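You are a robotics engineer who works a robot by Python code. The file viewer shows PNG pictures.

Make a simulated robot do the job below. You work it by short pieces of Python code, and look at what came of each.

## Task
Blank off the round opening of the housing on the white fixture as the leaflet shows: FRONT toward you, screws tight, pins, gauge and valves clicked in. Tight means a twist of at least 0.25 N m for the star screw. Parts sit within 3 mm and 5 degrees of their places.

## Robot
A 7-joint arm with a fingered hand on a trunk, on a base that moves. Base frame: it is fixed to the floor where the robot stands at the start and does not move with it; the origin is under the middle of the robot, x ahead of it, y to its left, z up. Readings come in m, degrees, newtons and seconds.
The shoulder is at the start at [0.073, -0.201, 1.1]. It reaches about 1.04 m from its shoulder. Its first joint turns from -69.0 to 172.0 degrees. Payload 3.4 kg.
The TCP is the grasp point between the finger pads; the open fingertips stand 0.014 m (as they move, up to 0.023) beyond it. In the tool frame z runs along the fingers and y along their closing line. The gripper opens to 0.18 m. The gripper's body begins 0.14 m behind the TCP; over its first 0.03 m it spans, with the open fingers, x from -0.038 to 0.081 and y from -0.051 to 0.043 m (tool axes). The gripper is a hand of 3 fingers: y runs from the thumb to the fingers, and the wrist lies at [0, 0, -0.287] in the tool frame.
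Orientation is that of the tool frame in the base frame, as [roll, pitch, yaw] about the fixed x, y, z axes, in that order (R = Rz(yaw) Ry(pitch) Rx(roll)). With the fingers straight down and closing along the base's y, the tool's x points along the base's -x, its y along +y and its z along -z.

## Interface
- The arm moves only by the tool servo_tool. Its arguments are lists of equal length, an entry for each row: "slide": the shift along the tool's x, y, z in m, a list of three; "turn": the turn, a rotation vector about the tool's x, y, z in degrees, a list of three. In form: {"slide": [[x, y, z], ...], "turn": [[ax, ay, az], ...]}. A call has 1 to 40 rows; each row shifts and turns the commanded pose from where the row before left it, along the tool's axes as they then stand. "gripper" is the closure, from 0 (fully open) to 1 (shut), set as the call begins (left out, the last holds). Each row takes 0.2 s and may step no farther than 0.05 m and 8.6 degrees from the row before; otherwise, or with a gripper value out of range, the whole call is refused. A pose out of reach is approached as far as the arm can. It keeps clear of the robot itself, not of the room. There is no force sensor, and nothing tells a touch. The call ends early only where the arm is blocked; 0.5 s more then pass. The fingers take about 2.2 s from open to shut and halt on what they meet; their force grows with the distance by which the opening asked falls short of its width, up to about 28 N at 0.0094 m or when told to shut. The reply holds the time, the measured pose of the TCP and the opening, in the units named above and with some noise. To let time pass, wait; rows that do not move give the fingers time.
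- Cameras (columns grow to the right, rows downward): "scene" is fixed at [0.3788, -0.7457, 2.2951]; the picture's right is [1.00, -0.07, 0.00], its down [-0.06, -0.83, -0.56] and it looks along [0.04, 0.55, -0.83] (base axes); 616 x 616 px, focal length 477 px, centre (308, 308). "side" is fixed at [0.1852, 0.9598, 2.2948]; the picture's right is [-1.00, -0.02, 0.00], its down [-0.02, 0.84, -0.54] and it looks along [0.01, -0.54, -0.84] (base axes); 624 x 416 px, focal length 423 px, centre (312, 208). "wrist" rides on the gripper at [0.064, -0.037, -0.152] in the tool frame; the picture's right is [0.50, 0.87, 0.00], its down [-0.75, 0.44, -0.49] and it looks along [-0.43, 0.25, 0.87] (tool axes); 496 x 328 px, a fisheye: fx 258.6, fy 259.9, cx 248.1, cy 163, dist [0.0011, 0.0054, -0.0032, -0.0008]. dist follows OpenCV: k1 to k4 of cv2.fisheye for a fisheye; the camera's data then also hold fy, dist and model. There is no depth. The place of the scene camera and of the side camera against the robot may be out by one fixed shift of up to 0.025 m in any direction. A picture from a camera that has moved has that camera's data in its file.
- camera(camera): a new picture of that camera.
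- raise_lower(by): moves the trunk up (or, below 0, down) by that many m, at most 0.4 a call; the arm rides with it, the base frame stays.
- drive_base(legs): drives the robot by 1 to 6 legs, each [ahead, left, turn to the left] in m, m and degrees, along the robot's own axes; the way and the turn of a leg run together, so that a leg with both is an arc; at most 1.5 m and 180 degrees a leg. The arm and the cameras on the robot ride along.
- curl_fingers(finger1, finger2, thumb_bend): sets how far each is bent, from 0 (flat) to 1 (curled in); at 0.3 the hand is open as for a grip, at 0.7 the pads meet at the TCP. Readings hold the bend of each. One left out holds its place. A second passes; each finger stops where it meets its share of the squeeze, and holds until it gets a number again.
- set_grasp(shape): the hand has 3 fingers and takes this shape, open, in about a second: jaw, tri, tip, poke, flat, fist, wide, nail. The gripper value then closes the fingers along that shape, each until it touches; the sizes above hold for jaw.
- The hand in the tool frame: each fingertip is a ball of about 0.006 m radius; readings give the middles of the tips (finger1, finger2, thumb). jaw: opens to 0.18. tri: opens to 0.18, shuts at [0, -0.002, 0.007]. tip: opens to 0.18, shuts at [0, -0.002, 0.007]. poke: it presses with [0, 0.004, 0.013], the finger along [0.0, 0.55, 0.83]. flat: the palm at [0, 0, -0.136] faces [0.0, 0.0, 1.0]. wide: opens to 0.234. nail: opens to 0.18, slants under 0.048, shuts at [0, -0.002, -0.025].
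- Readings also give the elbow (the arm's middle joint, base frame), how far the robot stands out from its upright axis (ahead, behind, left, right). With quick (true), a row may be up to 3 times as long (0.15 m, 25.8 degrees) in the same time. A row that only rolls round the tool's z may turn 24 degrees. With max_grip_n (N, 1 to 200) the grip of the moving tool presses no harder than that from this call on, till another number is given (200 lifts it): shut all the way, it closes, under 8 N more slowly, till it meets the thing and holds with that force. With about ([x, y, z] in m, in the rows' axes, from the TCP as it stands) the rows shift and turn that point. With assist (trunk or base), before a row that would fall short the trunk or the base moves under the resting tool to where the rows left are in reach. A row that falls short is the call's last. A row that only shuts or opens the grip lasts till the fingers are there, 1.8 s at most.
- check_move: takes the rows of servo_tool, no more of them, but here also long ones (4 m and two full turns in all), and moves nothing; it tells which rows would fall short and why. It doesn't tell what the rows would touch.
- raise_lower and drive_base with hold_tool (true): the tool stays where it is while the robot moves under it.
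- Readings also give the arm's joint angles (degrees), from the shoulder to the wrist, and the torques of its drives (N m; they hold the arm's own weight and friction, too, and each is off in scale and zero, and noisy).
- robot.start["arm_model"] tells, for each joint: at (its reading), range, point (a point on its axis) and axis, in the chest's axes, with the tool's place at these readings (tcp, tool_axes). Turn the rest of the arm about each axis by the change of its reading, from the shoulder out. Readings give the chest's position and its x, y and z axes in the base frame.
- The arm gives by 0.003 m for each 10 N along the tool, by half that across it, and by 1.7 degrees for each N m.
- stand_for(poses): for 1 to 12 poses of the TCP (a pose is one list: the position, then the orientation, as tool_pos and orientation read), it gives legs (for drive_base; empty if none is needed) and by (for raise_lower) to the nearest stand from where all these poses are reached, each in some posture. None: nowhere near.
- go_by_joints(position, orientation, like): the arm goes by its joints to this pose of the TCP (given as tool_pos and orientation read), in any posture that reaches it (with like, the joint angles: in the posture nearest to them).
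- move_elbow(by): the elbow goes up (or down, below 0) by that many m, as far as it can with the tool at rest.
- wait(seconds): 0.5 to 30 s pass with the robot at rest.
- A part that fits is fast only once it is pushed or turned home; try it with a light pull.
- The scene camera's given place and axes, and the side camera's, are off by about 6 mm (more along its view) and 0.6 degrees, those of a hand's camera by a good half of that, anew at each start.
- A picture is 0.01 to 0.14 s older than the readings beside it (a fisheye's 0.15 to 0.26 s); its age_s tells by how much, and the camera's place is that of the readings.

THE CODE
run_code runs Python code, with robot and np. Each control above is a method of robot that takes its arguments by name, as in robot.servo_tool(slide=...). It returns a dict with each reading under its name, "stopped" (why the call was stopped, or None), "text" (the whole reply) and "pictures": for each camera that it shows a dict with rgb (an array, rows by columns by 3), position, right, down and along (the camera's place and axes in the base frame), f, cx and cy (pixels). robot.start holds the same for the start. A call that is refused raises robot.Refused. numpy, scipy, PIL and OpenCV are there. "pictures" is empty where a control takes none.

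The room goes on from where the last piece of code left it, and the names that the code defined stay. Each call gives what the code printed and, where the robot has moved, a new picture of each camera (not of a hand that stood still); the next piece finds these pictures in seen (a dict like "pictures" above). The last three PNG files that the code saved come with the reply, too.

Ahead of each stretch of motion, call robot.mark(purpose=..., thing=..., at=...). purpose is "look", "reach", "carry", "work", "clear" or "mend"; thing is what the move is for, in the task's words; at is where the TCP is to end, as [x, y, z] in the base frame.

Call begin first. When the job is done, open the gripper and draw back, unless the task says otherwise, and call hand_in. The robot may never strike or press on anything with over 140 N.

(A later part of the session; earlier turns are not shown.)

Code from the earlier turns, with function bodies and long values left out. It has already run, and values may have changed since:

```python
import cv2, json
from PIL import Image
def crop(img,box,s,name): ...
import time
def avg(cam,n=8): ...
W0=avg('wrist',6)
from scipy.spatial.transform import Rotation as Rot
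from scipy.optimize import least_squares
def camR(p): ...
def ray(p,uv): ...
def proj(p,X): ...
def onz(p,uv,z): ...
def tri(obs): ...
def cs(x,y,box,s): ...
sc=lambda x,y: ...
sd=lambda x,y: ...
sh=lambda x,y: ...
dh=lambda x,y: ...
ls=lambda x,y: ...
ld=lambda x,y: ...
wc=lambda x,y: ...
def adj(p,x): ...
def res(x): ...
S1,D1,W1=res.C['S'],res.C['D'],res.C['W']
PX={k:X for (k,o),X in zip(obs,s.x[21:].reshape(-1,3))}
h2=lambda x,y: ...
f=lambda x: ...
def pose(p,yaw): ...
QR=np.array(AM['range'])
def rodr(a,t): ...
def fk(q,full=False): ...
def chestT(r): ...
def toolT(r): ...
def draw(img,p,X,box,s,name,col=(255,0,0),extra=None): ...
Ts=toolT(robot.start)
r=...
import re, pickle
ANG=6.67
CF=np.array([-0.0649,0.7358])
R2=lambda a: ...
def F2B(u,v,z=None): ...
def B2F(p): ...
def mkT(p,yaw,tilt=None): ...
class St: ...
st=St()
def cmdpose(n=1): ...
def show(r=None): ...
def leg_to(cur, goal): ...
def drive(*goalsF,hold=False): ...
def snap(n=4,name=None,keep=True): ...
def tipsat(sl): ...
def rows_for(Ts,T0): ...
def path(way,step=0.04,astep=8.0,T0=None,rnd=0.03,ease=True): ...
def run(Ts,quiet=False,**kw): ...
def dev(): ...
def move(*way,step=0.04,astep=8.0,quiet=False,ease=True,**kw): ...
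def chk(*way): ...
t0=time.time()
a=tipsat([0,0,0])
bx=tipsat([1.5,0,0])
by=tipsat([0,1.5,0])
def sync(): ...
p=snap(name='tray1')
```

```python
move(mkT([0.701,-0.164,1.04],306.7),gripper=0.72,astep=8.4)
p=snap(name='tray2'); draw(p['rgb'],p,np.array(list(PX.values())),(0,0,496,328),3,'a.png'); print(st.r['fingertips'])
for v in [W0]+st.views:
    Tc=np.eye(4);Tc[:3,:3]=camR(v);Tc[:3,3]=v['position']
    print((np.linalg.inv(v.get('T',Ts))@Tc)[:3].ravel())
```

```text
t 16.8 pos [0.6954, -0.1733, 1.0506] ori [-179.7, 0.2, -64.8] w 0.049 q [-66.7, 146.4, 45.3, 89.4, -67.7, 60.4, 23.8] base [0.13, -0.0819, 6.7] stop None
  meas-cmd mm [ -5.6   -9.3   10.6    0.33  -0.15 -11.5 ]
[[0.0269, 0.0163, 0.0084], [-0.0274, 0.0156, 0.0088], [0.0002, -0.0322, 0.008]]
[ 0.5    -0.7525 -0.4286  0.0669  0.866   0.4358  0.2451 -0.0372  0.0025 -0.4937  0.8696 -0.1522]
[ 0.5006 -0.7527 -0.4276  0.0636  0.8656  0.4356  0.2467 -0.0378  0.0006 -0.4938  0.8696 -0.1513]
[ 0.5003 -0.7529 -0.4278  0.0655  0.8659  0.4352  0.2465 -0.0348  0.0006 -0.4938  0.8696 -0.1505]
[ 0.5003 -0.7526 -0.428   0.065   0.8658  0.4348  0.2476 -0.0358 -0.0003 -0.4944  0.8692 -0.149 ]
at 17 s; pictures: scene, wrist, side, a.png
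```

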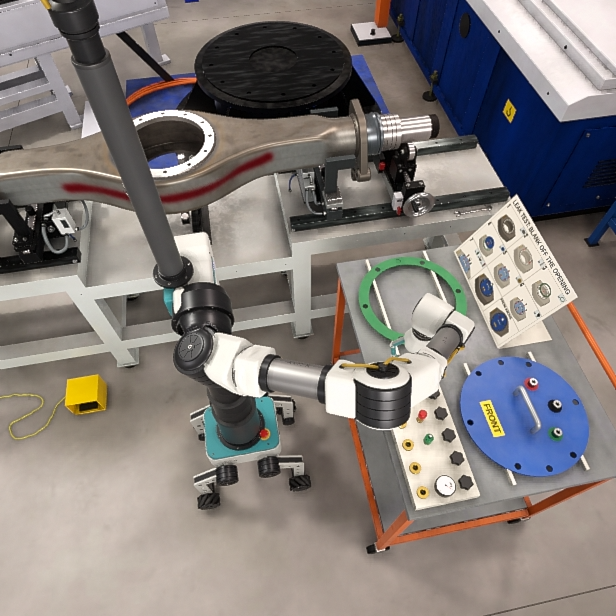

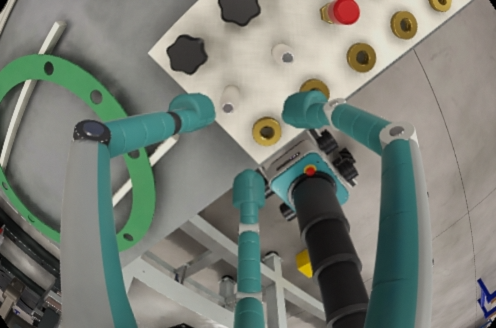

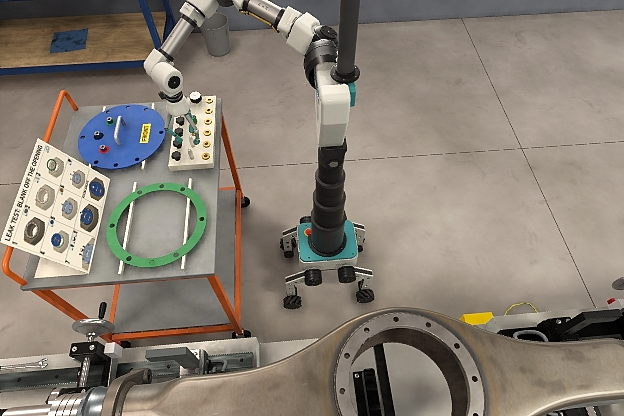

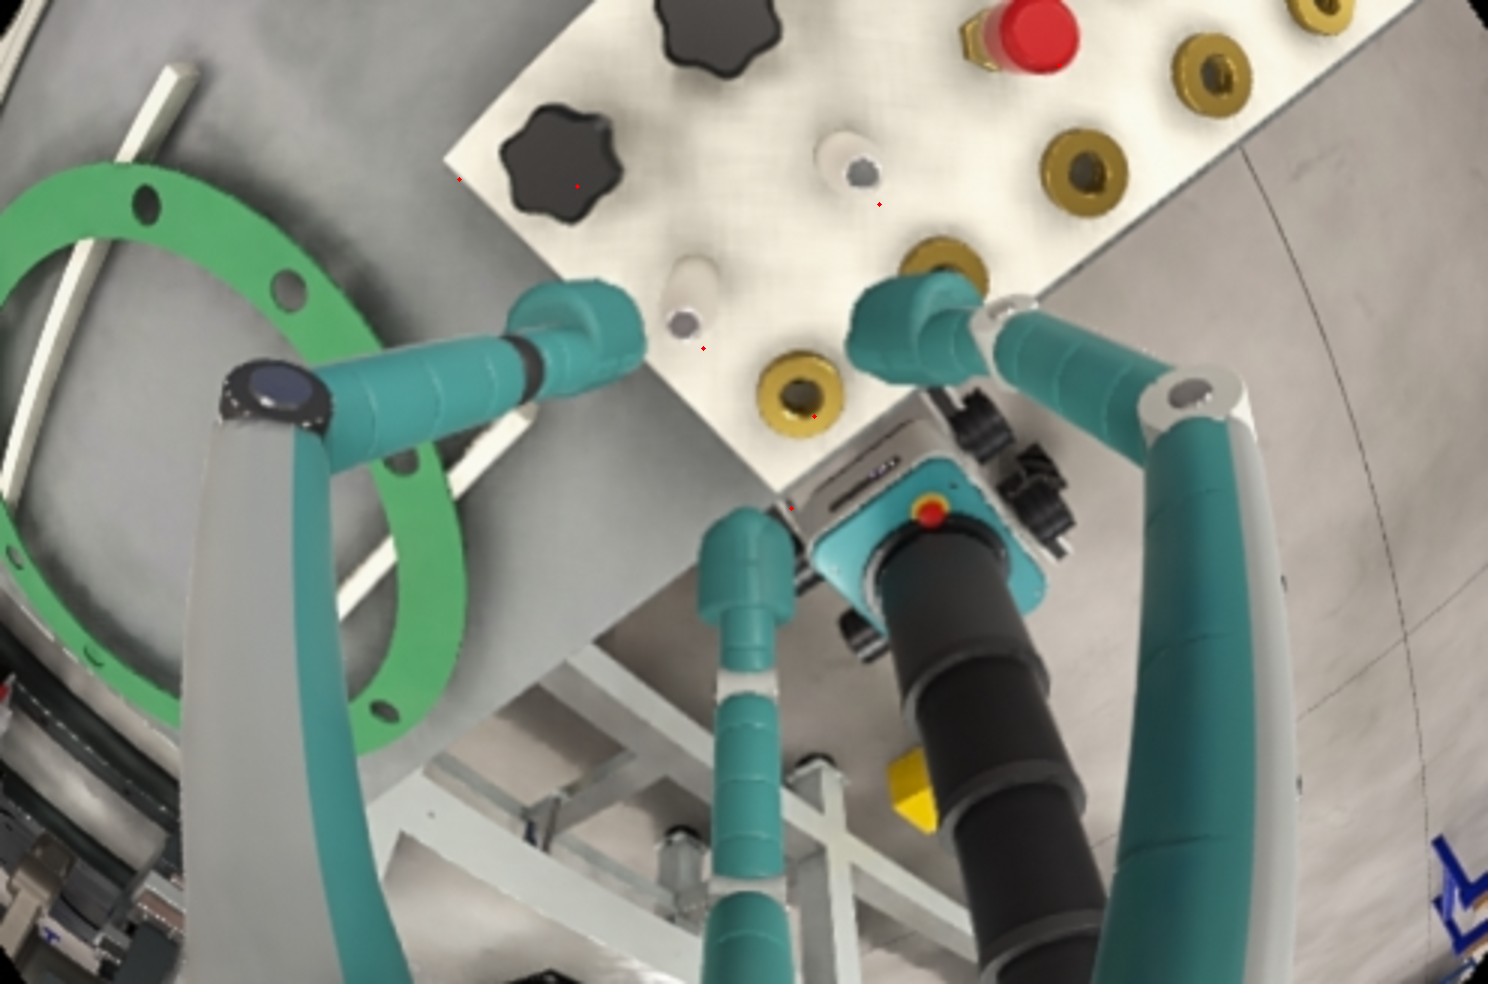

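```python
print(st.r['text']); print(sync()); print(st.T)
def ikfam(T,Tch,n=60,seed=0):
    rng=np.random.default_rng(seed); Tl=np.linalg.inv(Tch)@T; out=[]
    def f(q):
        M=fk(q); return np.r_[(M[:3,3]-Tl[:3,3])*10,Rot.from_matrix(M[:3,:3]@Tl[:3,:3].T).as_rotvec()]
    for i in range(n):
        s=least_squares(f,rng.uniform(QR[:,0],QR[:,1])*0.8+QR.mean(1)*.2,bounds=(QR[:,0],QR[:,1]),x_scale=50,max_nfev=60)
        if s.cost<1e-7:
            _,P,_=fk(s.x,True); e=Tch[:3,:3]@P[3]+Tch[:3,3]; out.append(np.r_[s.x,e])
    out=np.array(out); return out[np.argsort(out[:,-1])] if len(out) else out
o=ikfam(mkT([0.701,-0.164,0.96],300),chestT(st.r),40); print(np.round(o,2))
```

```text
time_s: 16.8
tool_pos: [0.6954, -0.1733, 1.0506]
orientation: [-179.7, 0.2, -64.8]
grip_width: 0.049
shape: jaw
bend: [0.59, 0.59, 0.59]
fingertips: [[0.0269, 0.0163, 0.0084], [-0.0274, 0.0156, 0.0088], [0.0002, -0.0322, 0.008]]
joint angles: [-66.7, 146.4, 45.3, 89.4, -67.7, 60.4, 23.8]
joint torques: [26.49, 3.71, 9.14, -2.49, 0.55, -0.19, 0.02]
elbow: [0.5082, -0.4325, 1.5033]
out of reach, approached as far as the arm can: row 15 (row 15: joint 1, 2 at its end (1 is at the shoulder); short by 0.01 m and 8.0 degrees)
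joints allow a turn about the tool's z of: [150.0, -190.0]
trunk travel left (down, up): [-0.498, 0.045]
robot x, y, heading: [0.13, -0.0819, 6.7]
stands out: [0.652, 0.282, 0.267, 0.488]
chest position: [0.1353, -0.0853, 1.3912]
chest axes: [[0.993, 0.1178, -0.0045], [-0.1178, 0.993, 0.0039], [0.005, -0.0034, 1.0]]
[-0.45  0.3   1.16  0.16 -0.13 -0.19]
[[ 0.4288 -0.9034  0.0009  0.6959]
 [-0.9034 -0.4288  0.0027 -0.1736]
 [-0.002  -0.002  -1.      1.0494]
 [ 0.      0.      0.      1.    ]]
[[  38.07   20.73  -23.44   87.48 -146.46  114.83   -0.16    0.44   -0.37    1.12]
 [  38.81   21.77  -25.14   87.18 -144.68  113.97    1.02    0.44   -0.38    1.13]
 [  49.59   33.81  -58.36  103.7    59.   -102.42 -146.27    0.46   -0.44    1.19]
 [  54.32   34.58  -54.85   83.89 -120.29   98.19   14.69    0.48   -0.44    1.21]
 [  56.42   35.5   -58.39   83.67 -117.99   96.33   15.69    0.48   -0.44    1.22]
 [  58.13   36.16  -61.23   83.5  -116.19   94.84   16.41    0.48   -0.45    1.23]
 [  61.42   37.21  -66.61   83.23 -112.91   92.03   17.64    0.49   -0.45    1.25]
 [  62.45   39.2   -75.94  104.52   68.55  -91.25 -140.87    0.48   -0.46    1.25]
 [  63.82   37.81  -70.48   83.06 -110.63   90.02   18.41    0.49   -0.45    1.26]
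 [  65.02   39.77  -79.32  104.62   70.1   -89.18 -140.11    0.49   -0.46    1.26]
 [  68.05   38.56  -77.19   82.82 -106.79   86.55   19.54    0.5    -0.46    1.28]
 [  75.08   39.02  -88.26   82.53 -100.63   80.81   20.9     0.51   -0.46    1.31]
 [  75.73   39.01  -89.28   82.51 -100.07   80.28   20.99    0.51   -0.46    1.31]
 [  77.9    38.94  -92.71   82.45  -98.17   78.48   21.28    0.51   -0.46    1.32]
 [  79.77   38.79  -95.65   82.41  -96.53   76.93   21.47    0.51   -0.46    1.33]
 [  97.14   33.78 -124.3    82.54  -79.03   60.9    20.84    0.53   -0.43    1.41]]
at 17 s; pictures: scene, wrist, side
```

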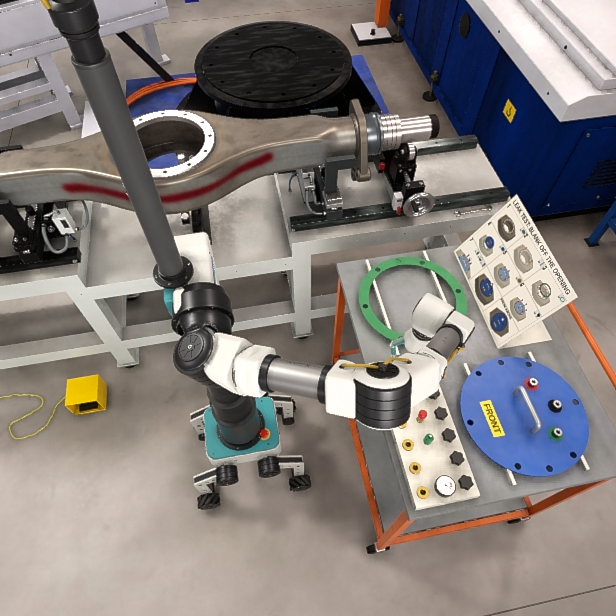

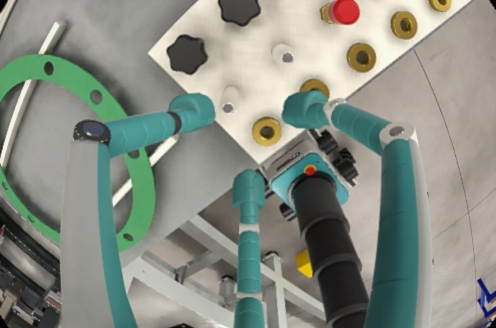

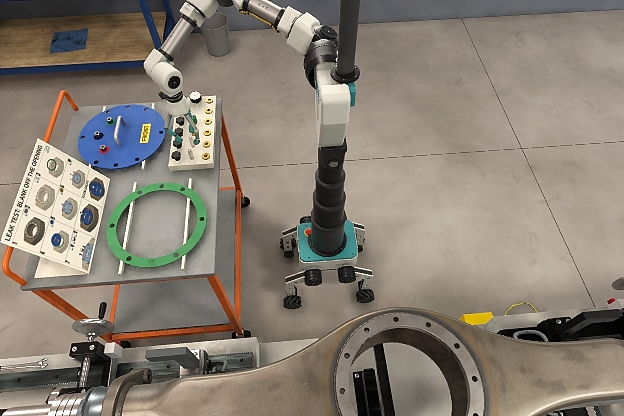

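```python
def baseT(b):
    T=np.eye(4); T[:2,:2]=R2(b[2]); T[:2,3]=b[:2]; return T
CH=np.linalg.inv(baseT(st.r['robot x, y, heading']))@chestT(st.r); print(CH)
def chest_at(u,v,h,dz=0):
    T=baseT(np.r_[F2B(u,v),h+ANG])@CH; T[2,3]+=dz; return T
def iknear(T,Tch,q0,w=None):
    Tl=np.linalg.inv(Tch)@T; q0=np.array(q0,float)
    def f(q):
        M=fk(q); return np.r_[(M[:3,3]-Tl[:3,3])*1000,Rot.from_matrix(M[:3,:3]@Tl[:3,:3].T).as_rotvec()*300,(q-q0)*0.01*(1 if w is None else np.array(w))]
    s=least_squares(f,np.clip(q0,QR[:,0]+.1,QR[:,1]-.1),bounds=(QR[:,0],QR[:,1]),x_scale=50)
    return s.x,np.linalg.norm(s.fun[:6])
Tg=toolT(st.r)
for stand in [(0.03,-0.80,45),(0.0,-0.80,45),(0.0,-0.78,55),(-0.02,-0.80,50),(0.05,-0.80,55)]:
    q=np.array(st.r['joint angles'])
    for a in np.linspace(0,1,8)[1:]:
        s_=np.array([0.0985,-0.835,0])*(1-a)+np.array(stand)*a
        q,e=iknear(Tg,chest_at(*s_),q)
    Tch=chest_at(*stand); print(stand,np.round(q,1),round(e,2))
    for like in ([40,60,-70,100,-100,90,q[6]],[60,70,-70,100,-90,80,q[6]]):
        q2,e=iknear(Tg,Tch,like)
        tr=np.array([(Tch@fk(q+(q2-q)*a))[:3,3]-Tg[:3,3] for a in np.linspace(0,1,21)])
        print('   ->',np.round(q2,1),round(e,2),'dev max',np.round(np.linalg.norm(tr,axis=1).max(),3),'dz',np.round(tr[:,2].min(),3),np.round(tr[:,2].max(),3))
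```

```text
[[ 1.     -0.0011  0.0046  0.0049]
 [ 0.0011  1.     -0.004  -0.004 ]
 [-0.0045  0.0039  1.      1.3912]
 [ 0.      0.      0.      1.    ]]
(0.03, -0.8, 45) [ -48.2   68.2   55.2  101.3 -103.1   97.    19.7] 0.0
   -> [ 53.8 106.9 -72.3 101.1 -83.1  70.8  21.1] 0.0 dev max 0.138 dz -0.01 0.011
   -> [ 60.9 106.3 -77.2 101.  -84.8  73.1  21.4] 0.0 dev max 0.139 dz -0.009 0.016
(0.0, -0.8, 45) [ -46.8   72.    52.4   95.2 -101.6   94.7   17.4] 0.0
   -> [ 52.8 103.7 -70.1  95.1 -82.8  72.6  18.3] 0.0 dev max 0.117 dz -0.009 0.01
   -> [ 60.4 103.1 -75.6  95.  -84.5  74.6  18.5] 0.0 dev max 0.118 dz -0.008 0.014
(0.0, -0.78, 55) [ -56.1   55.3   71.    97.5 -107.2  101.3   10.8] 0.0
   -> [ 60.2 119.4 -86.1  97.3 -77.5  65.9  12.2] 0.0 dev max 0.264 dz -0.023 0.026
   -> [ 65.  119.2 -88.   97.2 -79.7  68.5  12.7] 0.0 dev max 0.263 dz -0.022 0.035
(-0.02, -0.8, 50) [ -49.9   66.5   59.8   92.9 -104.4   97.5   14. ] 0.0
   -> [ 55.  108.8 -76.   92.7 -79.4  69.8  14.9] 0.0 dev max 0.169 dz -0.014 0.015
   -> [ 61.5 108.3 -80.   92.6 -81.6  72.1  15.3] 0.0 dev max 0.169 dz -0.013 0.021
(0.05, -0.8, 55) [ -57.1   51.2   71.3  107.9 -106.7  102.8   17.1] 0.0
   -> [ 60.2 122.9 -86.3 107.6 -80.4  64.4  19.5] 0.0 dev max 0.266 dz -0.02 0.023
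   -> [ 64.9 122.7 -88.2 107.5 -82.4  67.1  20. ] 0.0 dev max 0.266 dz -0.019 0.031
at 17 s; pictures: none, as the robot has not moved
```

```python
robot.mark(purpose='reach',thing='first pin',at=[0.701,-0.164,0.965])
drive((0.03,-0.80,42),hold=True); print(st.r['text']); print(sync())
p=snap(name='tray3')
Tc=np.eye(4);Tc[:3,:3]=camR(p);Tc[:3,3]=p['position']; print((np.linalg.inv(p['T'])@Tc)[:3].ravel())
draw(p['rgb'],p,np.array(list(PX.values())),(0,0,496,328),3,'a.png');
```

```text
base F [ 0.0274 -0.797 ] 43.13 None
time_s: 23.5
tool_pos: [0.6982, -0.1609, 1.0503]
orientation: [-180.0, 0.1, -63.4]
grip_width: 0.049
shape: jaw
bend: [0.59, 0.59, 0.59]
fingertips: [[0.0269, 0.0163, 0.0084], [-0.0274, 0.0156, 0.0088], [0.0002, -0.0322, 0.008]]
joint angles: [-33.7, 69.7, 43.1, 101.7, -105.4, 100.5, 20.7]
joint torques: [5.56, 24.77, 10.87, 2.04, 0.52, 0.01, 0.06]
elbow: [0.4776, -0.4384, 1.2833]
trunk travel left (down, up): [-0.497, 0.045]
robot x, y, heading: [0.0549, -0.0526, 49.8]
stands out: [0.406, 0.281, 0.269, 0.677]
chest position: [0.0669, -0.0607, 1.392]
chest axes: [[0.6436, 0.7653, -0.0022], [-0.7653, 0.6436, 0.0065], [0.0064, -0.0025, 1.0]]
[ 0.57 -0.42  0.11 -0.01  0.08 -0.05]
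[ 0.5018 -0.7528 -0.4261  0.0642  0.865   0.4373  0.246  -0.0358  0.0011 -0.4921  0.8705 -0.1513]
at 24 s; pictures: scene, wrist, side, a.png
```

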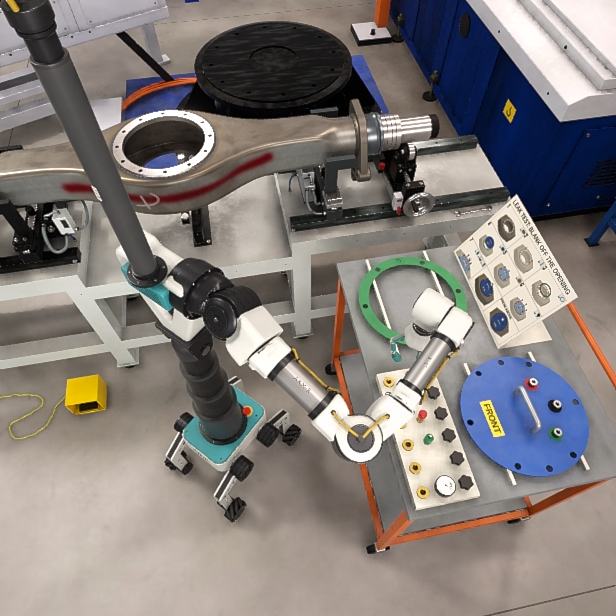

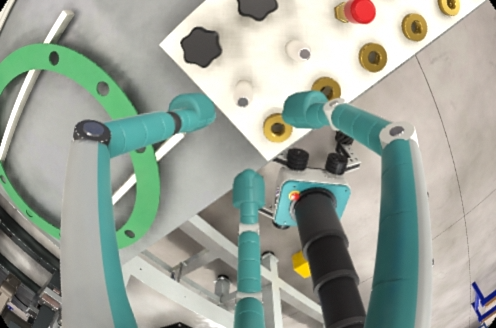

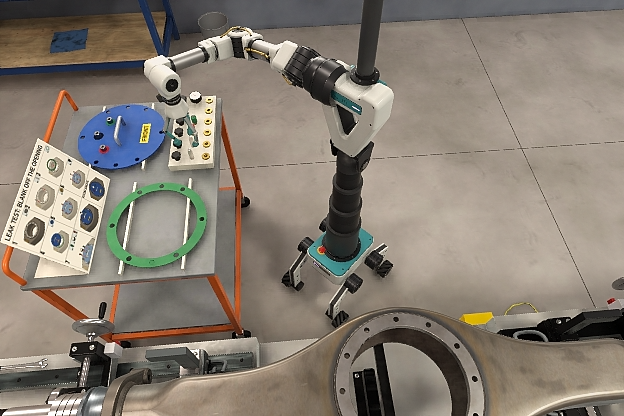

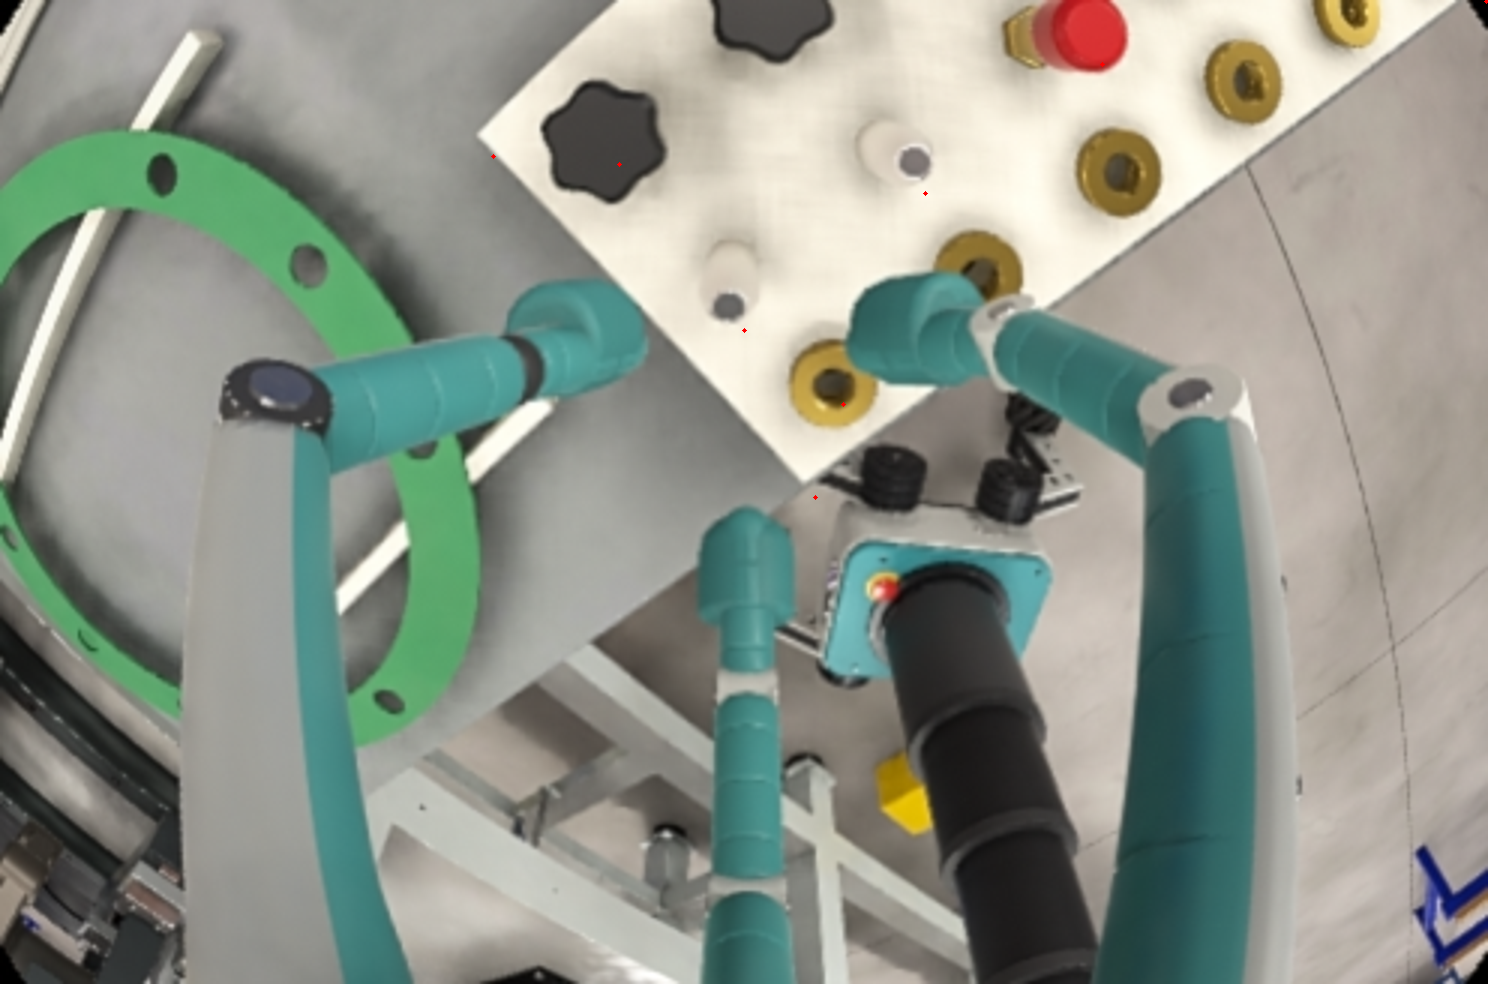

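```python
W0['T']=Ts; W0['name']='start'; W0['rd']={k:v for k,v in robot.start.items() if k not in('pictures','text')}
if st.views[0]['name']!='start': st.views.insert(0,W0)
def rect(p,c,half,res=0.0003,ang=ANG,interp=cv2.INTER_CUBIC):
    hx,hy=(half,half) if np.isscalar(half) else half
    nx,ny=int(round(hx/res)),int(round(hy/res))
    a,b=np.meshgrid(np.arange(-nx,nx+1)*res,-np.arange(-ny,ny+1)*res)
    xy=np.stack([a.ravel(),b.ravel()],1)@R2(ang).T+np.array(c[:2])
    uv=proj(p,np.c_[xy,np.full(len(xy),c[2])]).astype(np.float32)
    im=cv2.remap(p['rgb'],uv[:,0].reshape(a.shape),uv[:,1].reshape(a.shape),interp,borderValue=(255,0,255))
    return im,xy.reshape(a.shape+(2,))
# gasket holes from fixed camera
gs=[(707,694),(613,545),(509,530),(399,560),(261,728),(343,891),(459,908),(581,874)]
G0=onz(D1,[sd(*g) for g in gs],0.917); print(np.array([B2F(g) for g in G0]))
feat={}
for i in range(6):
    feat['w%d'%(i+1)]=PX['w1']+(PX['w6']-PX['w1'])*i/5-[0,0,.003]
    feat['s%d'%(i+1)]=PX['s1']+(PX['s6']-PX['s1'])*i/5-[0,0,.005]
for k in PX:
    if k.startswith('cov'): feat[k]=PX[k].copy()
for i,g in enumerate(G0): feat['g%d'%i]=g
ims=[rect(v,F2B(0.82,-0.98,0.93),(0.36,0.5),0.0015)[0] for v in st.views[1:4]]
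Image.fromarray(np.hstack(ims)).save('a.png')
```

```text
[[ 0.6073 -0.6914  0.917 ]
 [ 0.6898 -0.8383  0.917 ]
 [ 0.7741 -0.8604  0.917 ]
 [ 0.858  -0.8383  0.917 ]
 [ 0.9409 -0.6904  0.917 ]
 [ 0.859  -0.5468  0.917 ]
 [ 0.7742 -0.5259  0.917 ]
 [ 0.6895 -0.5457  0.917 ]]
at 24 s; pictures: a.png
```

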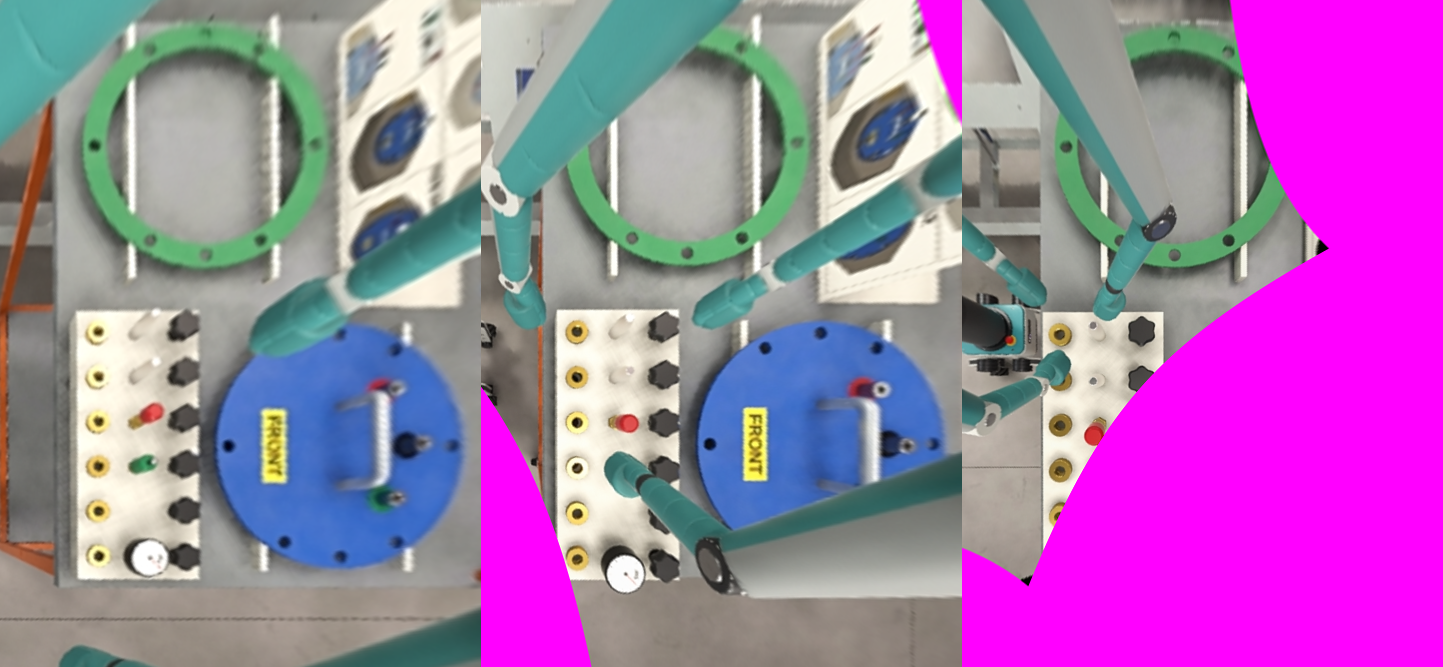

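```python
from scipy import ndimage as ndi
def sample(p,X,img=None):
    uv=proj(p,X.reshape(-1,3)); img=p['rgb'].astype(np.float32) if img is None else img
    if img.ndim==2: return ndi.map_coordinates(img,[uv[:,1],uv[:,0]],order=1,cval=np.nan).reshape(X.shape[:-1])
    return np.stack([ndi.map_coordinates(img[...,k],[uv[:,1],uv[:,0]],order=1,cval=np.nan) for k in range(3)],-1).reshape(X.shape[:-1]+(3,))
CHN={'dark':lambda I:-I.mean(-1),'bright':lambda I:I.mean(-1),'yellow':lambda I:(I[...,0]+I[...,1])/2-I[...,2],'notblue':lambda I:-(I[...,2]-I[...,0]),'notgreen':lambda I:-(I[...,1]-(I[...,0]+I[...,2])/2),
 'green':lambda I:(I[...,1]-(I[...,0]+I[...,2])/2),'blue':lambda I:(I[...,2]-I[...,0]),'red':lambda I:I[...,0]-I[...,1],'darkB':lambda I:-I[...,2],'darkR':lambda I:-I[...,0],'darkG':lambda I:-I[...,1]}
def fingermask(p):
    I=p['rgb'].astype(float); m=(I[...,1]-I[...,0]>22)&(I[...,2]-I[...,0]>18)&(np.abs(I[...,1]-I[...,2])<22)
    return ndi.binary_dilation(ndi.binary_opening(m),iterations=2)
def circ(p,c,r,ch,search=0.008,win=None,arc=None,fixr=False,n=72,thr=0.3):
    "fit a horizontal circle at height c[2]; ch is high inside. returns centre, radius, rms, share of good edge points, edge points"
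    img=CHN[ch](p['rgb'].astype(np.float32)); fm=fingermask(p); c=np.array(c,float)
    px=np.linalg.norm(c-p['position'])/p['f']; a=np.linspace(0,2*np.pi,n,endpoint=False)
    if arc is not None: a=np.radians(np.linspace(arc[0],arc[1],n))
    U=np.c_[np.cos(a),np.sin(a),0*a]; imgm=img.copy(); imgm[fm]=np.nan
    if search>0:
        g=np.arange(-search,search+1e-9,max(px*0.6,search/14)); D=np.stack(np.meshgrid(g,g),-1).reshape(-1,2); D=np.c_[D,0*D[:,0]]; e=max(px*1.1,0.0008)
        Ui=U[::3]; sc_=np.nan_to_num(sample(p,c+D[:,None]+Ui*(r-e),imgm)-sample(p,c+D[:,None]+Ui*(r+e),imgm)); sc_=np.sign(sc_)*np.sqrt(np.abs(sc_))
        c=c+D[np.argmax(sc_.mean(1))]
    w=win or max(2.5*px,0.002); rr=r
    for it in range(3):
        t=np.linspace(max(rr-w,0.0003),rr+w,41); V=sample(p,c+U[:,None]*t[None,:,None],imgm); ok=~np.isnan(V).any(1); V=np.nan_to_num(V)
        G=-ndi.gaussian_filter1d(V,max(px*0.5/(t[1]-t[0]),1),axis=1,order=1,mode='nearest'); k=G.argmax(1); gm=G.max(1)
        Wt=np.clip(G-0.5*gm[:,None],0,None)*(np.abs(t[None]-t[k][:,None])<1.6*px); te=(Wt*t).sum(1)/np.maximum(Wt.sum(1),1e-9)
        ok&=(k>0)&(k<40)
        if ok.sum()<8: return None
        ok&=gm>thr*np.percentile(gm[ok],75); E=(c+U*te[:,None])[ok]
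        if len(E)<8: return None
        s=least_squares(lambda x:(np.linalg.norm(E[:,:2]-x[:2],axis=1)-(r if fixr else x[2]))/px,np.r_[c[:2],rr],loss='soft_l1',f_scale=0.3,x_scale=1e-3)
        c=np.r_[s.x[:2],c[2]]; rr=r if fixr else s.x[2]
    return dict(c=c,r=rr,rms=float(np.sqrt(np.mean(s.fun**2))),frac=len(E)/n,E=E,uv=proj(p,c)[0])
def blobc(p,c,R,ch='dark',lo=None):
    c=np.array(c,float)
    for it in range(4):
        im,xy=rect(p,c,R,R/60,interp=cv2.INTER_LINEAR); v=CHN[ch](im.astype(float)); m=np.linalg.norm(xy-c[:2],axis=-1)<R
        a,b=np.percentile(v[m],[15,85]); bw=(v>(a+b)/2)&m; L,nl=ndi.label(bw)
        if nl==0: return None
        k=np.argmax(ndi.sum(bw,L,range(1,nl+1)))+1; bw=ndi.binary_fill_holes(L==k); c=np.r_[xy[bw].mean(0),c[2]]
    edge=bw&~ndi.binary_erosion(bw); E=np.c_[xy[edge],np.full(edge.sum(),c[2])]
    touch=np.linalg.norm(E[:,:2]-c[:2],axis=1).max()>R*.95; fm=sample(p,E,fingermask(p).astype(float))
    return dict(c=c,r=np.sqrt(bw.sum()/np.pi)*R/60,rms=0,frac=0 if (touch or np.isnan(fm).any() or fm.max()>.5) else 1,E=E[::3],uv=proj(p,c)[0])
def tile(p,o,half,label='',n=70):
    im,xy=rect(p,o['c'],half,half/n); im=im.copy()
    for e in o['E']:
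        d=R2(-ANG)@(e[:2]-o['c'][:2])/(half/n); cv2.circle(im,(int(round(n+d[0])),int(round(n-d[1]))),0,(255,0,0),-1)
    cv2.putText(im,label,(2,11),0,0.38,(255,0,255),1); return im
def montage(T,cols,name):
    while len(T)%cols: T.append(np.zeros_like(T[0]))
    Image.fromarray(np.vstack([np.hstack(T[i:i+cols]) for i in range(0,len(T),cols)])).save(name)
OBS=[]; tiles=[]
for vi,v in enumerate(st.views):
    for k,X in feat.items():
        uv=proj(v,X)[0]
        if not(8<uv[0]<488 and 8<uv[1]<320) or np.linalg.norm(X-v['position'])>0.75: continue
        if k[0]=='w': o=circ(v,X,0.0155,'yellow',0.01); h=.024
        elif k[0]=='s': o=blobc(v,X,0.03); h=.03
        elif k[0]=='c': o=circ(v,X,0.008,'darkB',0.009); h=.016
        else: o=circ(v,X,0.008,'notgreen',0.011); h=.016
        if o and o['frac']>0.85 and o['rms']<0.4:
            OBS.append((vi,k,o['uv'])); tiles.append(tile(v,o,h,'%d %s %.1f'%(vi,k.replace('cov ',''),o['r']*2000),n=55))
montage(tiles,12,'a.png'); print(len(OBS))
```

```text
40
at 24 s; pictures: a.png
```

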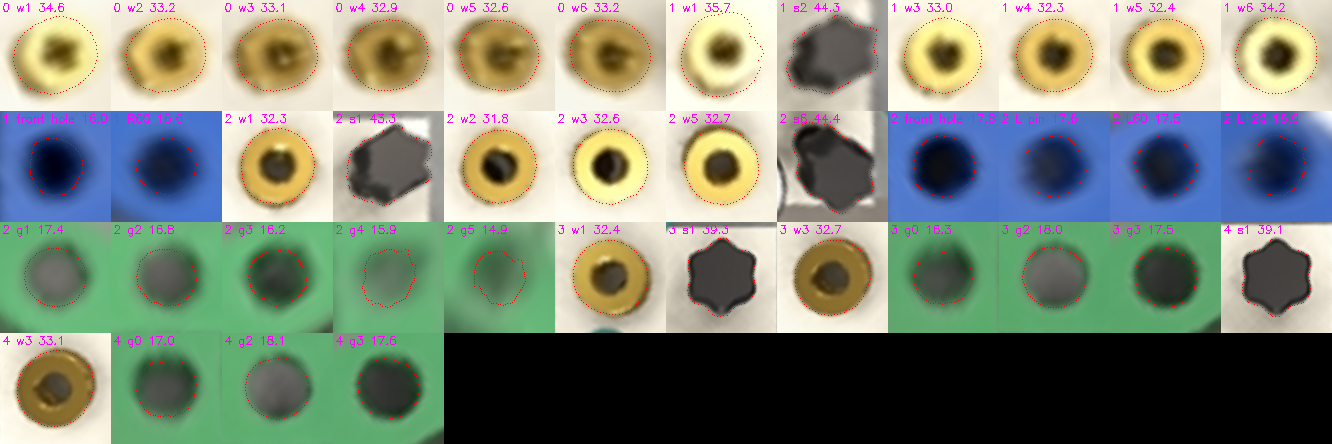

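```python
OBS=[]; tiles=[]
for vi,v in enumerate(st.views):
    for k,X in feat.items():
        uv=proj(v,X)[0]
        if not(8<uv[0]<488 and 8<uv[1]<320) or np.linalg.norm(X-v['position'])>1.0 or k[0]=='s': continue
        if k[0]=='w': o=circ(v,X,0.016,'yellow',0.01,thr=0.15); h=.024
        elif k[0]=='c': o=circ(v,X,0.0085,'darkB',0.009,thr=0.15); h=.016
        else: o=circ(v,X,0.0085,'notgreen',0.011,thr=0.15); h=.016
        if o and o['frac']>0.6 and o['rms']<0.6:
            OBS.append((vi,k,o['uv'])); tiles.append(tile(v,o,h,'%d %s %.1f'%(vi,k.replace('cov ',''),o['r']*2000),n=55))
for vi,z in [(2,.986),(3,.986),(4,.986)]:
    v=st.views[vi]
    for k,q in {2:{'p1':(848,495),'p2':(716,426),'red':(574,353)},3:{'p1':(683,325),'p2':(862,173),'red':(1042,32)},4:{'p1':(728,306),'p2':(913,161),'red':(1090,31)}}[vi].items():
        c=onz(v,cs(*q,(0,0),3),z)[0]
        o=circ(v,c,0.004,'dark',0.002,thr=.1) if (k!='red' and vi>2) else None
        OBS.append((vi,k,o['uv'] if o else cs(*q,(0,0),3)))
        if o: tiles.append(tile(v,o,.012,'%d %s %.1f'%(vi,k,o['r']*2000),n=55))
montage(tiles,12,'a.png'); print(len(OBS))
```

```text
69
at 24 s; pictures: a.png
```

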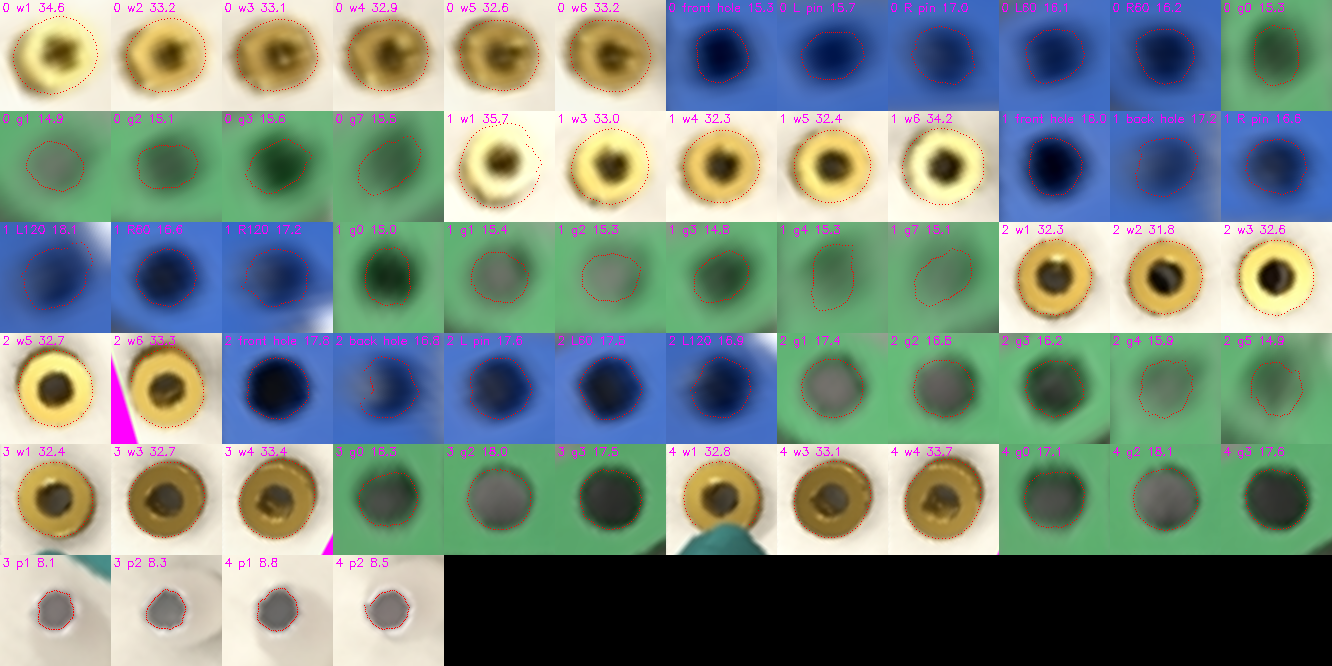

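```python
def camT(p):
    T=np.eye(4);T[:3,:3]=Rot.from_matrix(camR(p)).as_matrix();T[:3,3]=p['position'];return T
def withT(p,T):
    q=dict(p); q['position']=T[:3,3].copy(); q['right'],q['down'],q['along']=T[:3,:3].T.copy(); return q
def dT(x):
    T=np.eye(4);T[:3,:3]=Rot.from_rotvec(x[3:6]).as_matrix();T[:3,3]=x[:3];return T
Hs=[np.linalg.inv(v['T'])@camT(v) for v in st.views]
HN=np.eye(4); HN[:3,:3]=Rot.from_matrix([h[:3,:3] for h in Hs]).mean().as_matrix(); HN[:3,3]=[0.064,-0.037,-0.152]
covang={'cov front hole':180,'cov back hole':0,'cov L pin':90,'cov R pin':-90,'cov L60':120,'cov L120':60,'cov R60':-120,'cov R120':-60}
gang={'g0':180,'g1':-120,'g2':-90,'g3':-60,'g4':0,'g5':60,'g6':90,'g7':120}
def model(y):
    M={}
    for i in range(6): M['w%d'%(i+1)]=np.r_[y[0:2]+y[3:5]*i,y[2]]
    for k,a in covang.items(): M[k]=y[5:8]+np.r_[R2(a+y[8])@[y[9],0],0]
    for k,a in gang.items(): M[k]=y[10:13]+np.r_[R2(a+y[13])@[y[9],0],0]
    M['p1']=y[14:17];M['p2']=y[17:20];M['red']=y[20:23]
    return M
y0=np.r_[feat['w1'],(feat['w6']-feat['w1'])[:2]/5,1.033,-.29,.925,6.7,.1676,F2B(.774,-.692,.917),6.7,PX['pin1'],PX['pin2'],PX['red']]
nv=len(st.views)
def BA(mode,sp=0.001,sr=0.002):
    def f(x):
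        M=model(x[:23]); r=[]
        C=[]
        for i,v in enumerate(st.views):
            Tt=v['T'] if mode=='tool' else camT(v)@np.linalg.inv(HN)
            e=x[29+6*i:35+6*i]; Tt=Tt.copy(); Tt[:3,3]+=e[:3]; Tt[:3,:3]=Rot.from_rotvec(e[3:]).as_matrix()@Tt[:3,:3]
            Hh=HN.copy(); Hh[:3,3]+=x[23:26]; Hh[:3,:3]=Rot.from_rotvec(x[26:29]).as_matrix()@HN[:3,:3]
            C.append(withT(v,Tt@Hh))
        for vi,k,uv in OBS: r+=list((proj(C[vi],M[k])[0]-uv)/(0.25 if k not in('red','p1','p2') else .5))
        f.C=C; f.M=M; f.H=Hh
        return np.r_[r,x[23:26]/.003,x[26:29]/.006,x[29:]/np.tile([sp]*3+[sr]*3,nv)]
    s=least_squares(f,np.r_[y0,np.zeros(6+6*nv)],loss='soft_l1',x_scale='jac'); f(s.x)
    cov=np.linalg.inv(s.jac.T@s.jac); sd_=np.sqrt(np.diag(cov))
    print(mode,'cost',round(s.cost,1),'rms px',np.sqrt(np.mean(s.fun[:2*len(OBS)]**2))*.25)
    print(' HE mm',s.x[23:26]*1000,'+-',sd_[23:26]*1000,'deg',np.degrees(s.x[26:29]),'+-',np.degrees(sd_[26:29]))
    print(s.x[29:].reshape(-1,6)*[1000,1000,1000,57.3,57.3,57.3]); print(s.x[:23])
    return s,f
sa,fa=BA('tool'); sb,fb=BA('cam'); sc2,fc=BA('cam',0.0002,0.0005)
```

```text
tool cost 13.4 rms px 0.09593102323672545
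 HE mm [-4.1298  3.194  -0.0364] +- [1.1985 1.1123 3.0002] deg [-0.1077  0.0968  0.1869] +- [0.0785 0.0937 0.2444]
[[ 0.1715  0.4242  0.641  -0.0779 -0.0652 -0.0104]
 [ 0.6993 -0.5113  0.2345  0.0382  0.0534 -0.0178]
 [-0.5763  0.0932 -1.4892  0.0138  0.0425  0.0254]
 [-0.3758 -0.6756  0.0117  0.0072  0.0263 -0.0417]
 [ 0.1097  0.6277  0.0507 -0.005  -0.0168  0.0236]]
[ 0.6504 -0.1676  0.9417  0.0076 -0.0653  1.0377 -0.2886  0.9272  6.5416  0.1675  0.7871  0.1442  0.9234  6.539   0.7064 -0.1608  0.9886  0.714  -0.2266
  0.9892  0.7222 -0.2918  0.9878]
cam cost 12.8 rms px 0.09316938475190466
 HE mm [-5.347   0.8959 -0.0227] +- [1.0976 1.0606 3.    ] deg [-0.0988  0.1014 -0.1368] +- [0.0775 0.0939 0.2297]
[[ 0.5109  0.4624  0.3894 -0.0476 -0.0348  0.0071]
 [-0.2979 -0.2263  0.4645  0.051   0.0655  0.0054]
 [ 0.029  -0.284  -1.4011 -0.0139  0.0342  0.0537]
 [-0.23   -0.3864  1.0313  0.0232 -0.0121 -0.0157]
 [ 0.0256  0.4826 -0.9485  0.001   0.0342 -0.0311]]
[ 0.6504 -0.167   0.9383  0.008  -0.0657  1.0405 -0.2866  0.9238  6.8728  0.1684  0.7861  0.1474  0.9199  6.8793  0.7067 -0.1598  0.9854  0.7146 -0.226
  0.986   0.7233 -0.2915  0.9846]
cam cost 30.5 rms px 0.12820395001367826
 HE mm [-5.233   0.5003 -0.1347] +- [0.474  0.5025 3.004 ] deg [-0.1182  0.0364 -0.2141] +- [0.0532 0.0726 0.0906]
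[[ 0.1448  0.0019  0.0924 -0.0048 -0.0796 -0.0074]
 [-0.1192  0.0145  0.0679  0.0306  0.0153  0.0042]
 [-0.0099 -0.0248 -0.5882 -0.0197  0.0221  0.0199]
 [-0.076  -0.2668  1.2574 -0.0011 -0.0019 -0.0033]
 [ 0.07    0.3117 -0.2506  0.0045  0.0004 -0.0091]]
[ 0.6506 -0.1669  0.9388  0.0081 -0.0657  1.0402 -0.2862  0.9256  6.916   0.1683  0.7858  0.1472  0.9212  6.9468  0.707  -0.1596  0.9862  0.715  -0.2258
  0.9866  0.7237 -0.2914  0.9851]
at 24 s; pictures: none, as the robot has not moved
```

```python
def vrect(p,c,hw,z0,z1,res=0.0002):
    "vertical plane through c, facing the camera"
    d=np.array(c[:2])-p['position'][:2]; d/=np.linalg.norm(d); e=np.array([d[1],-d[0]])
    a,b=np.meshgrid(np.arange(-hw,hw,res),np.arange(z1,z0,-res))
    X=np.c_[c[0]+e[0]*a.ravel(),c[1]+e[1]*a.ravel(),b.ravel()]; uv=proj(p,X).astype(np.float32)
    im=cv2.remap(p['rgb'],uv[:,0].reshape(a.shape),uv[:,1].reshape(a.shape),cv2.INTER_CUBIC).copy()
    for z in np.arange(np.ceil(z0*100)/100,z1,0.01):
        y=int((z1-z)/res); cv2.line(im,(0,y),(8,y),(255,0,0),1); cv2.putText(im,'%.2f'%z,(10,y+4),0,0.35,(255,0,0),1)
    for x in np.arange(-0.03,0.031,0.005):
        cv2.line(im,(int((x+hw)/res),0),(int((x+hw)/res),10 if abs(x)<1e-6 else 5),(255,0,0),1)
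    return im
def stretch(im,lo=150,hi=255): return np.clip((im.astype(float)-lo)/(hi-lo)*255,0,255).astype(np.uint8)
C=fa.C; M=fa.M
ims=[stretch(vrect(C[i],M[k],0.025,0.91,1.01),120) for i,k in [(0,'p2'),(1,'p1'),(1,'p2'),(2,'p1'),(4,'p1')]]
Image.fromarray(np.hstack(ims)).save('a.png')
ims=[vrect(C[i],k,0.03,0.91,1.01) for i,k in [(1,M['red']),(2,M['red']),(1,PX['grn']+[.006,.002,0]),(1,PX['gauge']+[.006,.002,0]),(2,PX['s1']+[.005,.002,0])]]
Image.fromarray(np.hstack(ims)).save('b.png')
# tray top corner
print(tri([(C[2],cs(989,338,(0,0),3)),(C[3],cs(778,491,(0,0),3)),(C[4],cs(803,483,(0,0),3))]))
print(tri([(C[2],cs(794,603,(0,0),3)),(C[3],cs(443,158,(0,0),3)),(C[4],cs(477,134,(0,0),3))]))
```

```text
(array([ 0.619 , -0.1363,  0.9352]), [array([-0.1, -0.1]), array([-0.4,  0.4]), array([ 0.2, -0.3])])
(array([ 0.797 , -0.1158,  0.9355]), [array([-0.1, -0. ]), array([-0.1,  0.2]), array([ 0. , -0.1])])
at 24 s; pictures: a.png, b.png
```

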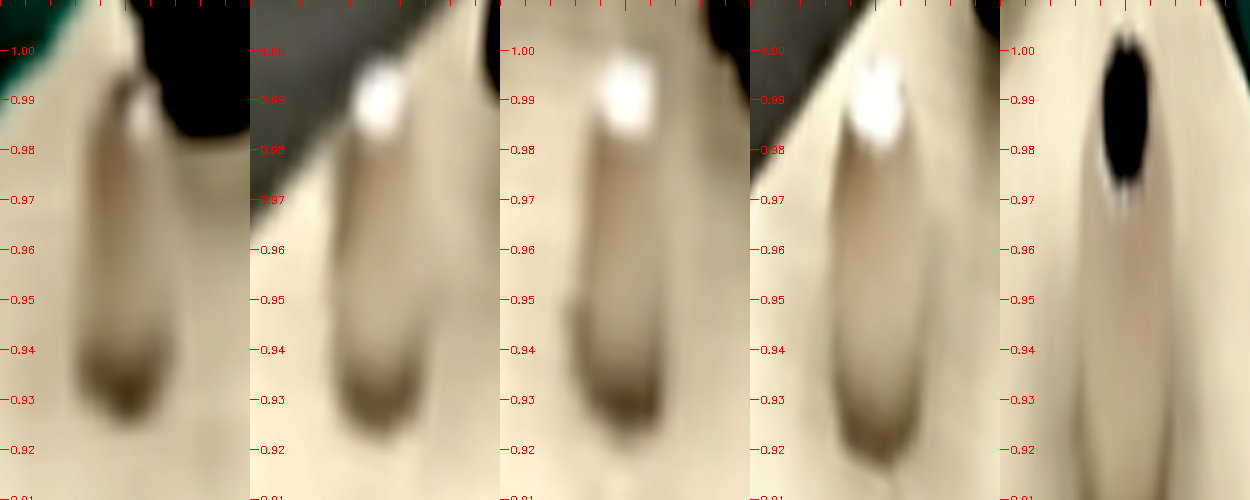

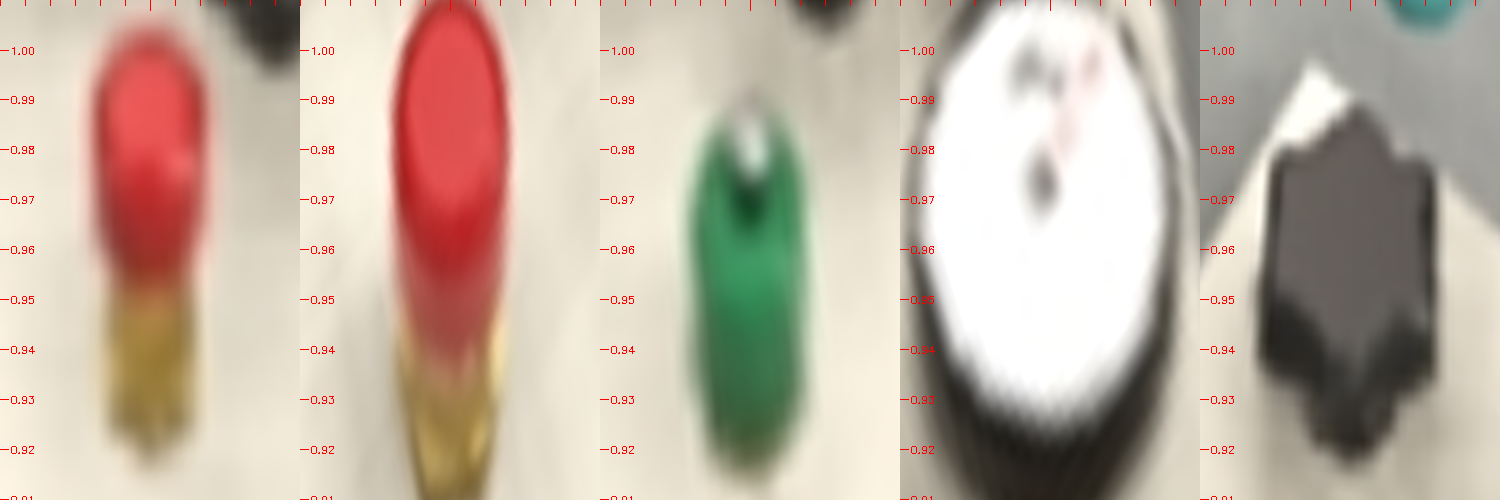

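```python
HE=fa.H.copy(); print(HE)
def cam(p,T=None): return withT(p,(p['T'] if T is None else T)@HE)
def camc(p): return withT(p,camT(p)@np.linalg.inv(HN)@HE)
robot.mark(purpose='reach',thing='first pin',at=[0.7064,-0.1608,0.958])
move(mkT([0.706,-0.1605,1.01],-55),mkT([0.706,-0.1605,0.958],-55),step=0.02,gripper=0.81)
p=snap(name='pin1 pre'); print(st.r['fingertips'])
T=p['T']; ax=np.array([T[:3,3]+T[:3,2]*z for z in (-0.03,-0.02,-0.01,0,0.01,0.023)]); tp=np.array(st.r['fingertips'])@T[:3,:3].T+T[:3,3]
draw(p['rgb'],cam(p),np.vstack([ax,tp]),(168,90,328,250),6,'a.png');
```

```text
[[ 0.4978 -0.7549 -0.427   0.0599]
 [ 0.8673  0.4324  0.2466 -0.0338]
 [-0.0016 -0.4931  0.87   -0.152 ]
 [ 0.      0.      0.      1.    ]]
t 25.4 pos [0.7067, -0.1632, 0.9582] ori [179.8, 0.2, -55.1] w 0.0353 q [-32.6, 69.2, 30.0, 96.1, -107.9, 87.8, 10.7] base [0.0549, -0.0526, 49.8] stop None
  meas-cmd mm [ 0.7  -2.7   0.2   0.05  0.28 -0.1 ]
[[0.0213, 0.0117, 0.0074], [-0.0201, 0.0118, 0.0072], [0.0001, -0.024, 0.0068]]
at 25 s; pictures: scene, wrist, side, a.png
```

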